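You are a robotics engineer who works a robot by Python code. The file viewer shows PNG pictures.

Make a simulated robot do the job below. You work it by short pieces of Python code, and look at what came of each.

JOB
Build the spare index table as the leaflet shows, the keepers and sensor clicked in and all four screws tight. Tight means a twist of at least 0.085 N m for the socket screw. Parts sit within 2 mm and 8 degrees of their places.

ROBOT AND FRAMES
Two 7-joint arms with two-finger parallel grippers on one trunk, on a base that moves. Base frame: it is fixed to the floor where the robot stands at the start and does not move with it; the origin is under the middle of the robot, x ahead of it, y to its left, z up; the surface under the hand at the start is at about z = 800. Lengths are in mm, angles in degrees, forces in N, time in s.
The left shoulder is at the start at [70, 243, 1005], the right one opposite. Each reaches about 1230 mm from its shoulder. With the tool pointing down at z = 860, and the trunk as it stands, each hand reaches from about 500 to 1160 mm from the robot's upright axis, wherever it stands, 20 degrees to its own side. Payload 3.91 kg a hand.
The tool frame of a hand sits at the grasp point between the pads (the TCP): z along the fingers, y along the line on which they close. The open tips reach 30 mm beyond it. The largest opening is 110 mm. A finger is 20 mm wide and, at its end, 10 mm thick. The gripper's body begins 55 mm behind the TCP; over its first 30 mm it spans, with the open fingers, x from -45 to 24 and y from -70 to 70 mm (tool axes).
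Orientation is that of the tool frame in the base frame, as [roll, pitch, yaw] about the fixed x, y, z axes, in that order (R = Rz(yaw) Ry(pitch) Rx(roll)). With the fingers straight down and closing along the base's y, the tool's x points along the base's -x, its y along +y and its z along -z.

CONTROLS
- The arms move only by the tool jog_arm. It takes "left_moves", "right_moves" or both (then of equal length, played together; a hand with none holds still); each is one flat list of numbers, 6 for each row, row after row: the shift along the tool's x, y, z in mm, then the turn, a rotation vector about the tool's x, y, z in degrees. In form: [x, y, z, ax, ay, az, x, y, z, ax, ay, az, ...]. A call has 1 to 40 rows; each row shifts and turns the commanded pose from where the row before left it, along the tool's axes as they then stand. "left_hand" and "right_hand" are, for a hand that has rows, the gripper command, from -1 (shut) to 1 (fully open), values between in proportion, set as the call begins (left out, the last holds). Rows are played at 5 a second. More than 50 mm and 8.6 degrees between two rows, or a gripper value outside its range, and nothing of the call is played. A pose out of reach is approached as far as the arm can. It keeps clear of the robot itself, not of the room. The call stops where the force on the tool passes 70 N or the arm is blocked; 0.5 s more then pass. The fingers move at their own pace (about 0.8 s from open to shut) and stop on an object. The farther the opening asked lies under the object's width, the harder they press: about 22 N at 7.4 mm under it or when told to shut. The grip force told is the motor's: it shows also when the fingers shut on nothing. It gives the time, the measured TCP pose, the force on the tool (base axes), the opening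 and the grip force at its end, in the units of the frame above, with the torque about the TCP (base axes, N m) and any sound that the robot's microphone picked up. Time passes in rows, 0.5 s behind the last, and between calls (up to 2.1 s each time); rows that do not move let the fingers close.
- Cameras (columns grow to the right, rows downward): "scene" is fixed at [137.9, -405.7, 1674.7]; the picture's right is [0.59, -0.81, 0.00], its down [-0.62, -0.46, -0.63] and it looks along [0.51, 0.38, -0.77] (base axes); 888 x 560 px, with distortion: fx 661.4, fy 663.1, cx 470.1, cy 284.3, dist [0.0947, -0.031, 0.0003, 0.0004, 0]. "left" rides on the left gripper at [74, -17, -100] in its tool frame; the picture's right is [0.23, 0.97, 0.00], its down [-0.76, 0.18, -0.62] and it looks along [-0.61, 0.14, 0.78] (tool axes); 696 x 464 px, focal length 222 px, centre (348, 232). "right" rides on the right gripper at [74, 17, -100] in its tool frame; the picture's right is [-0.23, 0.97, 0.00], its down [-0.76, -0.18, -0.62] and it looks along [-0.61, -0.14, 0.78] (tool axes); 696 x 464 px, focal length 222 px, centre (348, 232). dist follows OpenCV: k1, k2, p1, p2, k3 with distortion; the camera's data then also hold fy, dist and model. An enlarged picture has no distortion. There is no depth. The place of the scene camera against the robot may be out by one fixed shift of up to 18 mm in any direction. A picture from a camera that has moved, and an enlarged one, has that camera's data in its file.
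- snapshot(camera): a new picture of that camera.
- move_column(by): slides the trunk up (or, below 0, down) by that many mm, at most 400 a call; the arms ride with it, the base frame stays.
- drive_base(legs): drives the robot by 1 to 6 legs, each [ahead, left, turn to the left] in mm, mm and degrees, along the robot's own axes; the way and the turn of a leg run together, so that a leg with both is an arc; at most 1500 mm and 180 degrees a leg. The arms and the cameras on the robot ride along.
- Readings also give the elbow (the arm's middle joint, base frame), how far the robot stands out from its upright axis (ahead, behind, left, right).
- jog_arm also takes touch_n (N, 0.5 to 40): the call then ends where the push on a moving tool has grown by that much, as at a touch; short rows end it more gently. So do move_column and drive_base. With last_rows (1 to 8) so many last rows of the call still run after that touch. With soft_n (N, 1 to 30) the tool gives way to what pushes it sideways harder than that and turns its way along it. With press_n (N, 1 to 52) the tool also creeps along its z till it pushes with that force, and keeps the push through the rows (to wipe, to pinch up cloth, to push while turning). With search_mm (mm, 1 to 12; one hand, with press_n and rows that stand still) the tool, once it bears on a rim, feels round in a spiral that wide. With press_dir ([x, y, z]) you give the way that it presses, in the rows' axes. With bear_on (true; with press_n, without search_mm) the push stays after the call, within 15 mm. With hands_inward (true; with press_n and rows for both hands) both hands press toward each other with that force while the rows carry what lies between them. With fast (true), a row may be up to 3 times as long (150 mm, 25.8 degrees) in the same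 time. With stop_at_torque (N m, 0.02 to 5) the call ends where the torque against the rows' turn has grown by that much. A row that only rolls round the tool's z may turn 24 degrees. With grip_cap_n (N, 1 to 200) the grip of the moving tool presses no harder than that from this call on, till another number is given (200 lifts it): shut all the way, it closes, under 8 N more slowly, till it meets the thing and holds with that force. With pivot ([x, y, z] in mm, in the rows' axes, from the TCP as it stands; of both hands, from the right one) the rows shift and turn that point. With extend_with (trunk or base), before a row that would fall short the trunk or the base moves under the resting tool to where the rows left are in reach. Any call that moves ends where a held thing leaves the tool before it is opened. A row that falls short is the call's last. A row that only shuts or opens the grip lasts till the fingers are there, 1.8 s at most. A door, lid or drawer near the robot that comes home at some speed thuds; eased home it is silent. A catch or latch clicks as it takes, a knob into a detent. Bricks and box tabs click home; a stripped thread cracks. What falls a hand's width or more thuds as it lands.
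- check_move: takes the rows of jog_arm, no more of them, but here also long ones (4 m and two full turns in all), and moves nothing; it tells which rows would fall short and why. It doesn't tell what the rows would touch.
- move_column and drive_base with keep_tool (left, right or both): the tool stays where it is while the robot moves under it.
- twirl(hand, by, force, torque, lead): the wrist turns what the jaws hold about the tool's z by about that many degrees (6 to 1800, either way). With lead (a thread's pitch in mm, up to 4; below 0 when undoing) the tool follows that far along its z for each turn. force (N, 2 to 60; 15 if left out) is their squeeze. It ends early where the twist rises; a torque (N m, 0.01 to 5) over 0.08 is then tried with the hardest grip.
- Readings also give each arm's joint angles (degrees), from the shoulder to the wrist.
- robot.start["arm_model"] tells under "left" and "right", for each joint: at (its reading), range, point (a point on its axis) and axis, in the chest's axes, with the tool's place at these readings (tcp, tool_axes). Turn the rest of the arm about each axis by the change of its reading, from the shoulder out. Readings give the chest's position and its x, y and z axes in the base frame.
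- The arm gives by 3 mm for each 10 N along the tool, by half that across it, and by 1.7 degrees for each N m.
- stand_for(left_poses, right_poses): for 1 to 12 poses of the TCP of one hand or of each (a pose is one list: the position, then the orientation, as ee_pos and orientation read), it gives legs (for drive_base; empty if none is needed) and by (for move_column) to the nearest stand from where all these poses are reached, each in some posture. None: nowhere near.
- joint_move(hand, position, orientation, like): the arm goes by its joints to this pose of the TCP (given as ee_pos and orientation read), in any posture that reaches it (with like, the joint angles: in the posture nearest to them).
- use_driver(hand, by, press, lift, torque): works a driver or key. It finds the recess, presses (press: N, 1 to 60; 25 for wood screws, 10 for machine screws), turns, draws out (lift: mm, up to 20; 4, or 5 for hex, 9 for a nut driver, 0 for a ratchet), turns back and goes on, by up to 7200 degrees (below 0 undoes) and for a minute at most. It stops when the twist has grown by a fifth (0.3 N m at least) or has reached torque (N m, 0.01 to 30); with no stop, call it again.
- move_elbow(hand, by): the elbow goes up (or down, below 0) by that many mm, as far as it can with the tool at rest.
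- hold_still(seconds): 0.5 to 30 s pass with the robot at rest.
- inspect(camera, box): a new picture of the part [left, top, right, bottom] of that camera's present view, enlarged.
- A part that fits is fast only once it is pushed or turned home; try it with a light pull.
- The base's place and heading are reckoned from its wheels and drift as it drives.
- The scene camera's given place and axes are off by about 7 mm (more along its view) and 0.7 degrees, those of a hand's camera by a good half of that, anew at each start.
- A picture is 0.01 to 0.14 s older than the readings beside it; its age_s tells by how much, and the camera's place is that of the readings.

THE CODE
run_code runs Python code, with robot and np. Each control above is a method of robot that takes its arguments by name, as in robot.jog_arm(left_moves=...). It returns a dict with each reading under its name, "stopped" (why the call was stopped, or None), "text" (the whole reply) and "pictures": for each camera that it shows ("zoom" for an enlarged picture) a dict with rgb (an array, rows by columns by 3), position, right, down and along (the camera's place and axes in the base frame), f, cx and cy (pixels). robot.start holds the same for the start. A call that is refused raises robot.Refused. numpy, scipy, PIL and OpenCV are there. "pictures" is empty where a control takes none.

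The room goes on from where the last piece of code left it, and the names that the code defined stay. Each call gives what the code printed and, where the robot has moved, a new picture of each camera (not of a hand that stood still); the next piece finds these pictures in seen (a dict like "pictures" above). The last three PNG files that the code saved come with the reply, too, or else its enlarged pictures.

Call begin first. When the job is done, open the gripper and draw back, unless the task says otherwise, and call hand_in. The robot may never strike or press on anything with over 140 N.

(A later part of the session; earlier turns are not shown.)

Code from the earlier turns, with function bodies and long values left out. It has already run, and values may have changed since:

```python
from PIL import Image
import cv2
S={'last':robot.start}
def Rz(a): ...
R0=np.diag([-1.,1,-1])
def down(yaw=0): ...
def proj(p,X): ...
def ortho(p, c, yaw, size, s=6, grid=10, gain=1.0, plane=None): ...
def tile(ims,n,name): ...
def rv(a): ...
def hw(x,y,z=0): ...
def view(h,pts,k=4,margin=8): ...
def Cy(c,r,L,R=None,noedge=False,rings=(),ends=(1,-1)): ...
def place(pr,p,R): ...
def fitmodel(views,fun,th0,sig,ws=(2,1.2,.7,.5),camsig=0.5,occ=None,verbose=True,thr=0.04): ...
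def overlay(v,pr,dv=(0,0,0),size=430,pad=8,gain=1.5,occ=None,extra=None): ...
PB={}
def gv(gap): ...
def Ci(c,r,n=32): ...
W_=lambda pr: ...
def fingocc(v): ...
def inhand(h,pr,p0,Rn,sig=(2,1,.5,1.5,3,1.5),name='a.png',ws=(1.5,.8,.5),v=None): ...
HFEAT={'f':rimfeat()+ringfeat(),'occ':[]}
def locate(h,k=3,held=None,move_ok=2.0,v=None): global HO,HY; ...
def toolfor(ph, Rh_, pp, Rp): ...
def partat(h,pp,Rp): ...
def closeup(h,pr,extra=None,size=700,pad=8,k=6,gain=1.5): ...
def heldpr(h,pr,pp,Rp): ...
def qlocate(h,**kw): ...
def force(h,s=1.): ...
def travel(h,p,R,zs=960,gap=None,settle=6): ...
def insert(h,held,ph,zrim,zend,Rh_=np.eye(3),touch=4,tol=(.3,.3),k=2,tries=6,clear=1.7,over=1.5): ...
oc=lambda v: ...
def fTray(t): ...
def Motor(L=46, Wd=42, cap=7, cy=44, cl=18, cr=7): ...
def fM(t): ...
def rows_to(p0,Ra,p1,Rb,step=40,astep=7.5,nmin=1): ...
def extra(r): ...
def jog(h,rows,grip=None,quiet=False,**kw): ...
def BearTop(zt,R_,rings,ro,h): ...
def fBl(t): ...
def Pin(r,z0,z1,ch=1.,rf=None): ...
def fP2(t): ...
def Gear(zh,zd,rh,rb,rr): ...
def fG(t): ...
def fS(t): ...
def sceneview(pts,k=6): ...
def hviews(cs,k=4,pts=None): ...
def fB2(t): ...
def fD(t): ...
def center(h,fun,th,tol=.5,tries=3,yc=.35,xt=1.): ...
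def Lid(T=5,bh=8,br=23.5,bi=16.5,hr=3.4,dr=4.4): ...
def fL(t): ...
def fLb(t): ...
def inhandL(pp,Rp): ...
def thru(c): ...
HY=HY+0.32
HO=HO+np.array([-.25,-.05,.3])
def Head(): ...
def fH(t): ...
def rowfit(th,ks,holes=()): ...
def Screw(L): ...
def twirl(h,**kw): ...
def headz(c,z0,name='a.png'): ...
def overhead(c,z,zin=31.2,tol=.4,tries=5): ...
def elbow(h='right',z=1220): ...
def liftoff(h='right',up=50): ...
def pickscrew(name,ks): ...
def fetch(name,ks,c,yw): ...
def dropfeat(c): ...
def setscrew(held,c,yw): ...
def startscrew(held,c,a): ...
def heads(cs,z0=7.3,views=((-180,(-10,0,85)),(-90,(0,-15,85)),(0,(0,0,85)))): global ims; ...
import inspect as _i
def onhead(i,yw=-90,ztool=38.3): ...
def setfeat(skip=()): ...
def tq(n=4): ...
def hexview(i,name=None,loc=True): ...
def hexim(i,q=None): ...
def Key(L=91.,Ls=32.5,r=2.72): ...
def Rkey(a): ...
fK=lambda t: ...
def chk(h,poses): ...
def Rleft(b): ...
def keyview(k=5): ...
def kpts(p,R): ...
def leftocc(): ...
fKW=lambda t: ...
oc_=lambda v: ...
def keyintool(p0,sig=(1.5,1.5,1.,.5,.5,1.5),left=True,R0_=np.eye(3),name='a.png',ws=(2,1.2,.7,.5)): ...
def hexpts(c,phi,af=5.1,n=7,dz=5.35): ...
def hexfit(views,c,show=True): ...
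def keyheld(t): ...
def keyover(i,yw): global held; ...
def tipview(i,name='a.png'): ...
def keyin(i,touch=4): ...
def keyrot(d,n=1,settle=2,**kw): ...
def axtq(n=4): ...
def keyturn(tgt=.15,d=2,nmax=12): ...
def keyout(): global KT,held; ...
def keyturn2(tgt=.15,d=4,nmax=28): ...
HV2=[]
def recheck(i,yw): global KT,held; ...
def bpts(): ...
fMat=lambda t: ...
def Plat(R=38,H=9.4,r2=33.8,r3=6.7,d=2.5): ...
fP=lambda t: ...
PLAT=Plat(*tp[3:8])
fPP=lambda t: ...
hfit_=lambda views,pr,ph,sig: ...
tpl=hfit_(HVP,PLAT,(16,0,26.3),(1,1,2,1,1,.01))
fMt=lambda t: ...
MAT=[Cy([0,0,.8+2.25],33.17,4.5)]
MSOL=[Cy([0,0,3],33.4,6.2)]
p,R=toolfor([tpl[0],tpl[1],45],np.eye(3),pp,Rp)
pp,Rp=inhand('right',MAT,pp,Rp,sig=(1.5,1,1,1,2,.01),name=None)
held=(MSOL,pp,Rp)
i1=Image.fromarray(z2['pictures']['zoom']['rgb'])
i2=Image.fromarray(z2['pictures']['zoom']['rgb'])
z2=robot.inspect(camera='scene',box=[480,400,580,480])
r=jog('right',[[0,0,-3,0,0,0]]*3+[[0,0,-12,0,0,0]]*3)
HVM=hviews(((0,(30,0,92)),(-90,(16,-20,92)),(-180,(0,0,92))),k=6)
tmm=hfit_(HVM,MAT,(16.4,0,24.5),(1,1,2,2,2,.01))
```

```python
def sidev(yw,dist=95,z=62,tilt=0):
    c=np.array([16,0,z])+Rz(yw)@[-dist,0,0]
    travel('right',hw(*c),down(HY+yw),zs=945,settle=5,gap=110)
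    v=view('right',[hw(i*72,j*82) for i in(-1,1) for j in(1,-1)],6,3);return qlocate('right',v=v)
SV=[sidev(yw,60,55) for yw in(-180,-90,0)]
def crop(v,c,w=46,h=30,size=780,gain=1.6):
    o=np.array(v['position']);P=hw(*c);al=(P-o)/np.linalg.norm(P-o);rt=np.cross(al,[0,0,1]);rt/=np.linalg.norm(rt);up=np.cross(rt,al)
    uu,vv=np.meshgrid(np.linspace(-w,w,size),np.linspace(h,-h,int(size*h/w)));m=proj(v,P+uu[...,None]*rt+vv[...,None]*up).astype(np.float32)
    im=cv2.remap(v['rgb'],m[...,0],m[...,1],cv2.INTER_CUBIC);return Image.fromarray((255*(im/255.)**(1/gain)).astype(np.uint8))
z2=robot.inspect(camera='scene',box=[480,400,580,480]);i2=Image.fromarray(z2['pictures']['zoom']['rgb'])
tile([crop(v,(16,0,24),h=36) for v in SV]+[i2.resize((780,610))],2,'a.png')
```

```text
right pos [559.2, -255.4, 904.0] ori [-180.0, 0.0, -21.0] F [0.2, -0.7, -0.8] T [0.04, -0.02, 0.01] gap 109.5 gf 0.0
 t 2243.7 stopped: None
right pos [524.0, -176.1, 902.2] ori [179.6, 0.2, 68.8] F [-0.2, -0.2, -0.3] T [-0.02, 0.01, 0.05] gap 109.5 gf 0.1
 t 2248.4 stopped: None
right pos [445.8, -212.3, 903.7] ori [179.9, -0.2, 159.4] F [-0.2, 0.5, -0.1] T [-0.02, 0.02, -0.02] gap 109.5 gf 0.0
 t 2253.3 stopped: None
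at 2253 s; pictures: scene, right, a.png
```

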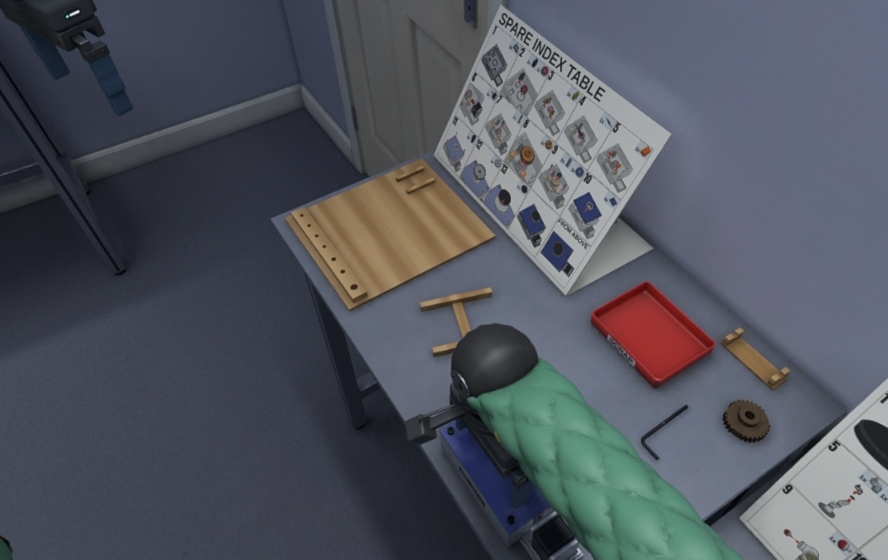

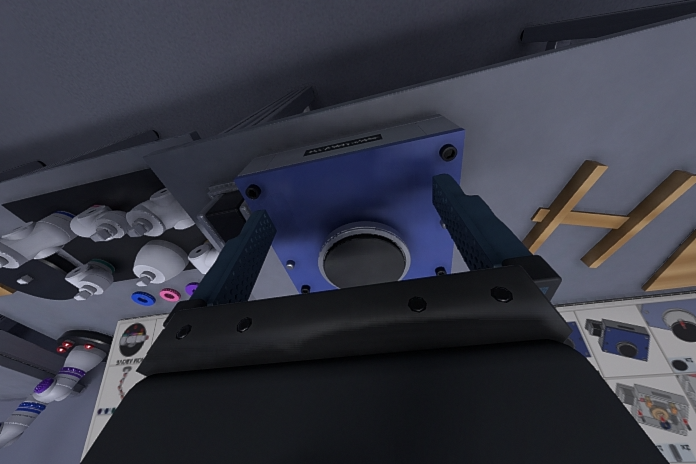

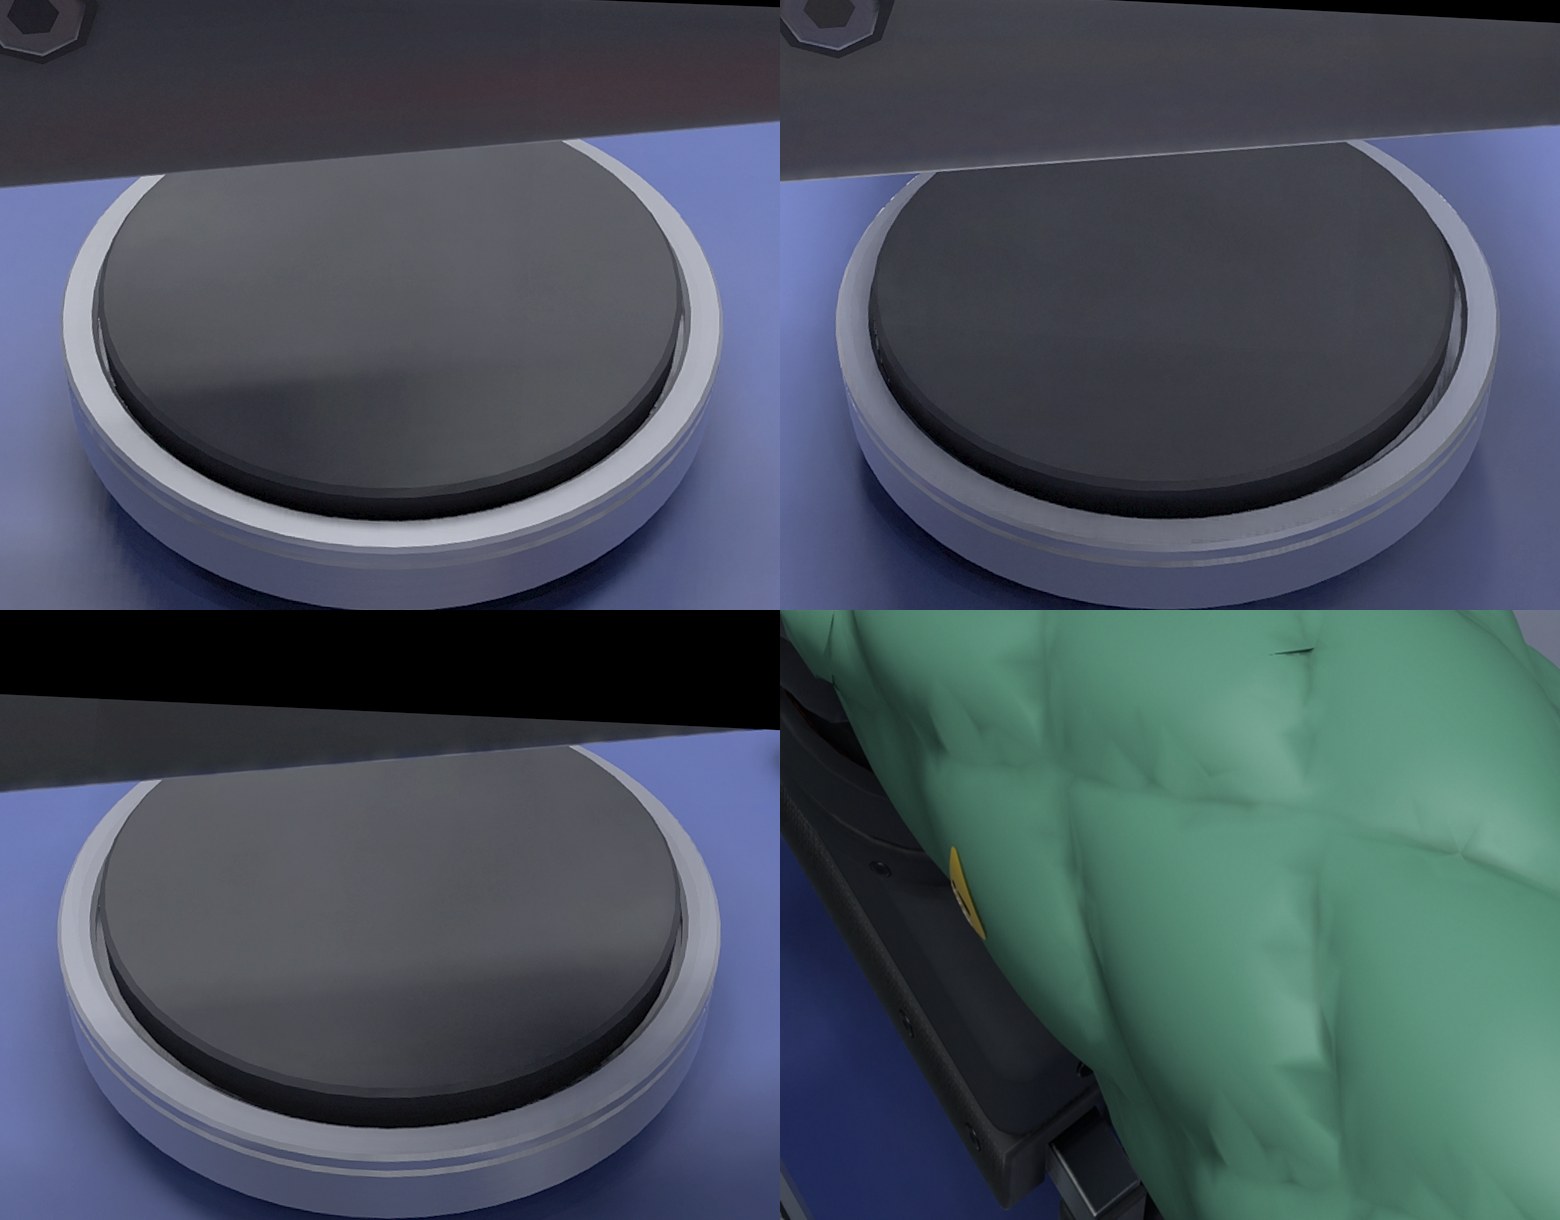

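```python
fT=lambda t:W_(place([Ci([0,0,0],t[6],64),Ci([0,0,-t[7]],33.17,64)],t[:3],rv(t[3:6])))
ocm=lambda v:fingocc(v)+W_([Cy([16.7,0,26.5],32.9,5.6,noedge=True)])
t1=fitmodel(SV+HVM,fT,[16.8,0.1,30.6,0,0,0,32.3,.8],[1,1,1,2,2,.01,.5,.4],camsig=.05,occ=ocm,ws=(.8,.6,.4,.3),thr=.015)
fR=lambda t:W_(place([Ci([0,0,0],t[6],64),Ci([0,0,-.5],38.36,64),Ci([0,0,-9.4],38.36,64)],t[:3],rv(t[3:6])))
ocr=lambda v:ocm(v)+W_([Cy([16.4,0,21.2],38.1,8.4,noedge=True)])
t2=fitmodel(SV+HVM,fR,[16.4,-.1,26.5,0,0,0,37.9],[1,1,1,2,2,.01,.3],camsig=.05,occ=ocr,ws=(.8,.6,.4,.3),thr=.015)
r=travel('right',np.array([380,-420,1120.]),down(HY-90),zs=1000,gap=110);print(r['right_joint angles'],r['right_elbow'])
z2=robot.inspect(camera='scene',box=[410,360,700,560]);Image.fromarray(z2['pictures']['zoom']['rgb']).save('a.png')
z2=robot.inspect(camera='scene',box=[260,130,850,500]);Image.fromarray(z2['pictures']['zoom']['rgb']).save('b.png')
Image.fromarray(robot.start['pictures']['scene']['rgb']).save('c.png')
```

```text
fit [16.71 -0.09 30.54 -0.35  0.24  0.   32.81  0.87] sd [0.04 0.04 0.07 0.15 0.13 0.01 0.03 0.1 ] n 580 med 0.12
fit [16.32  0.03 26.72 -0.18 -0.17  0.   37.98] sd [0.03 0.03 0.05 0.1  0.09 0.01 0.02] n 742 med 0.07
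right pos [377.6, -419.6, 1119.6] ori [-179.9, -0.2, 69.4] F [-0.3, 0.6, 0.4] T [0.01, -0.01, -0.05] gap 109.5 gf 0.1
 t 2258.8 stopped: None
[91.9, 90.8, -80.2, 133.8, -81.8, 98.1, -25.6] [-11.8, -730.9, 1236.8]
at 2259 s; pictures: scene, right, a.png, b.png, c.png
```

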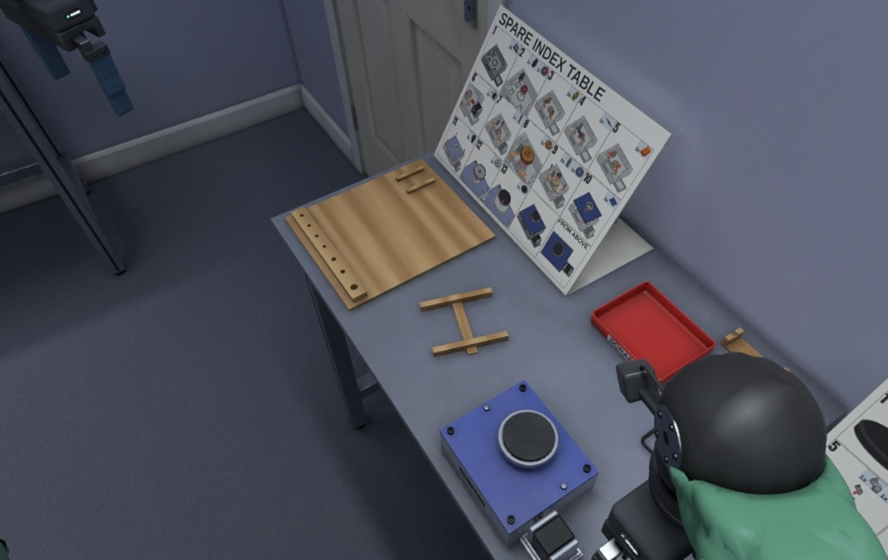

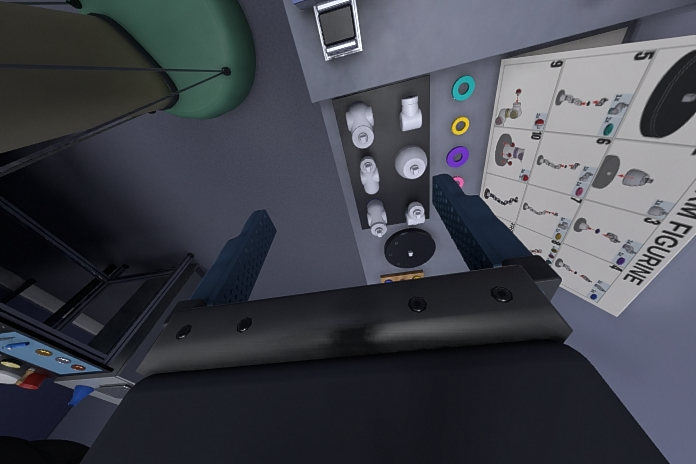

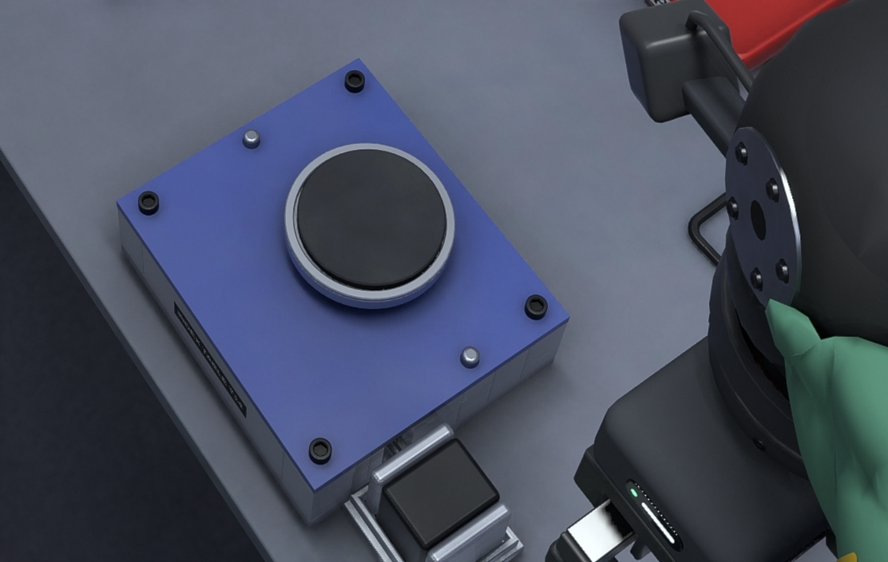

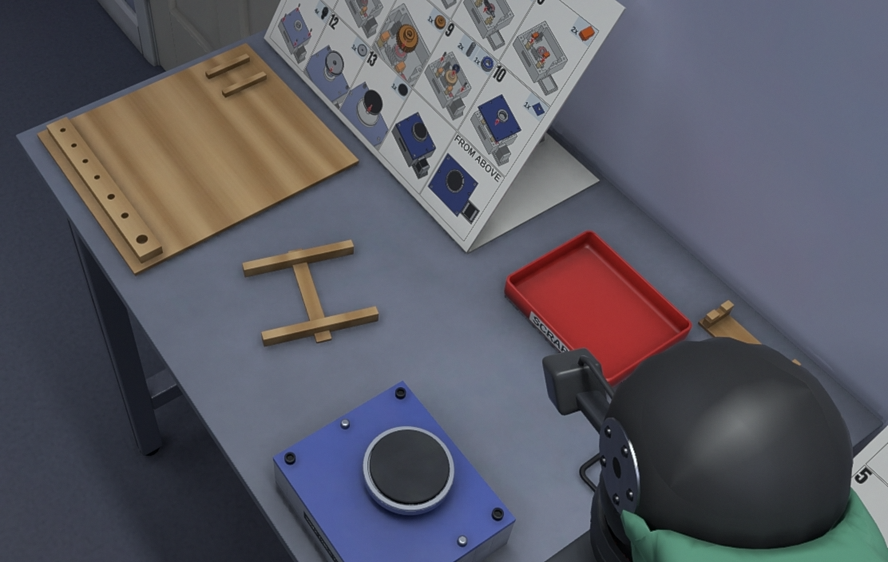

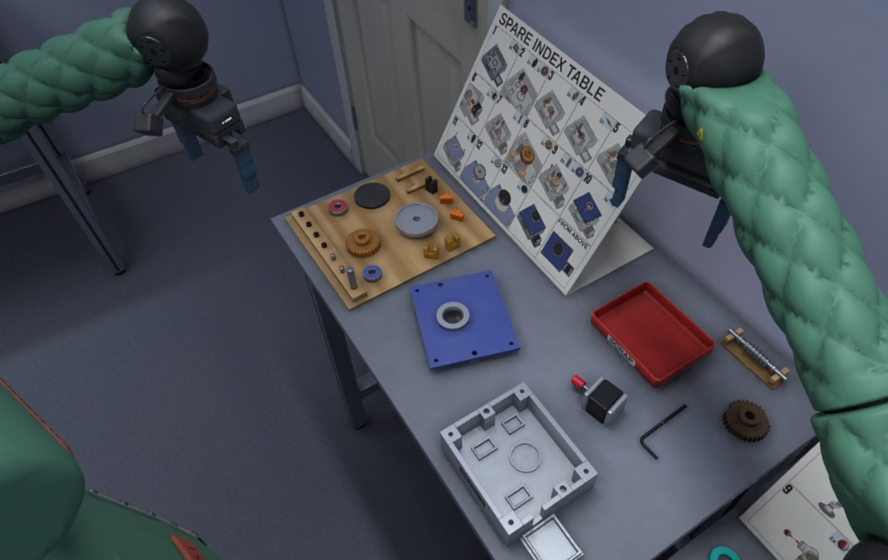

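```python
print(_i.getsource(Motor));print([k for k in PB.keys()])
A=S['HV'][2];B=HVM[0]
ims=[ortho(v,hw(-36,-108,z),HY,(90,90),s=6,gain=1.4) for z in(0,) for v in (HV2[2],HVM[0],HVM[2])]
tile(ims,3,'a.png');print(HO,HY,S['last']['left_finger_gap'],S['last']['right_finger_gap'])
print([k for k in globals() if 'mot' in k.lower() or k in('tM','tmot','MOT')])
```

```text
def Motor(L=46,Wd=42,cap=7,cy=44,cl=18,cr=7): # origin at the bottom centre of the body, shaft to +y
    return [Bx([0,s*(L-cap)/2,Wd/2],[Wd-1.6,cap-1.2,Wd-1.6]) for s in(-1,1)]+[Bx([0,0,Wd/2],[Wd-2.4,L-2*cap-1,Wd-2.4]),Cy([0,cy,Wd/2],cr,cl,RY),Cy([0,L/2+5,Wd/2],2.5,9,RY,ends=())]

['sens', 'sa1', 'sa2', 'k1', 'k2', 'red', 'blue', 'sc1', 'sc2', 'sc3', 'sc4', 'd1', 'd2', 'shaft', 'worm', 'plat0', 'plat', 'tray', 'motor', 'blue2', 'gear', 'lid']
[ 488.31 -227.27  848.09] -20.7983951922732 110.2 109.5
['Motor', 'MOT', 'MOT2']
at 2259 s; pictures: a.png
```

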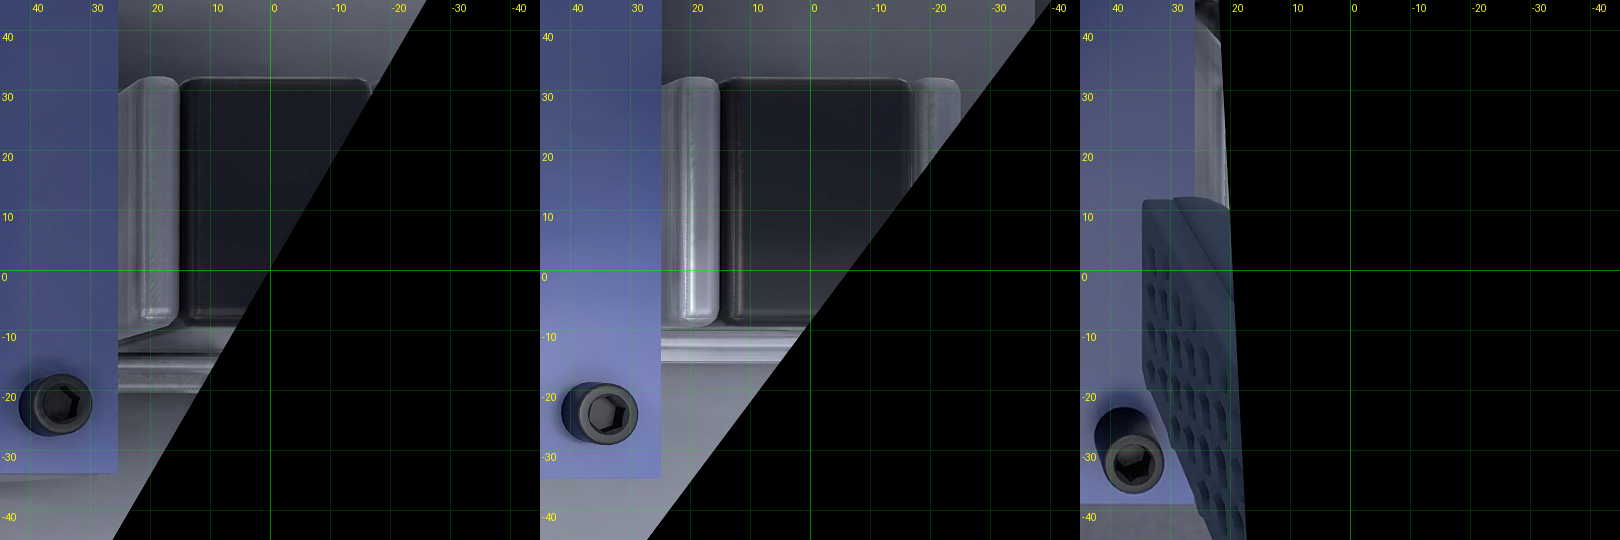

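Request:
hand_in()

```text
Handed in.
```

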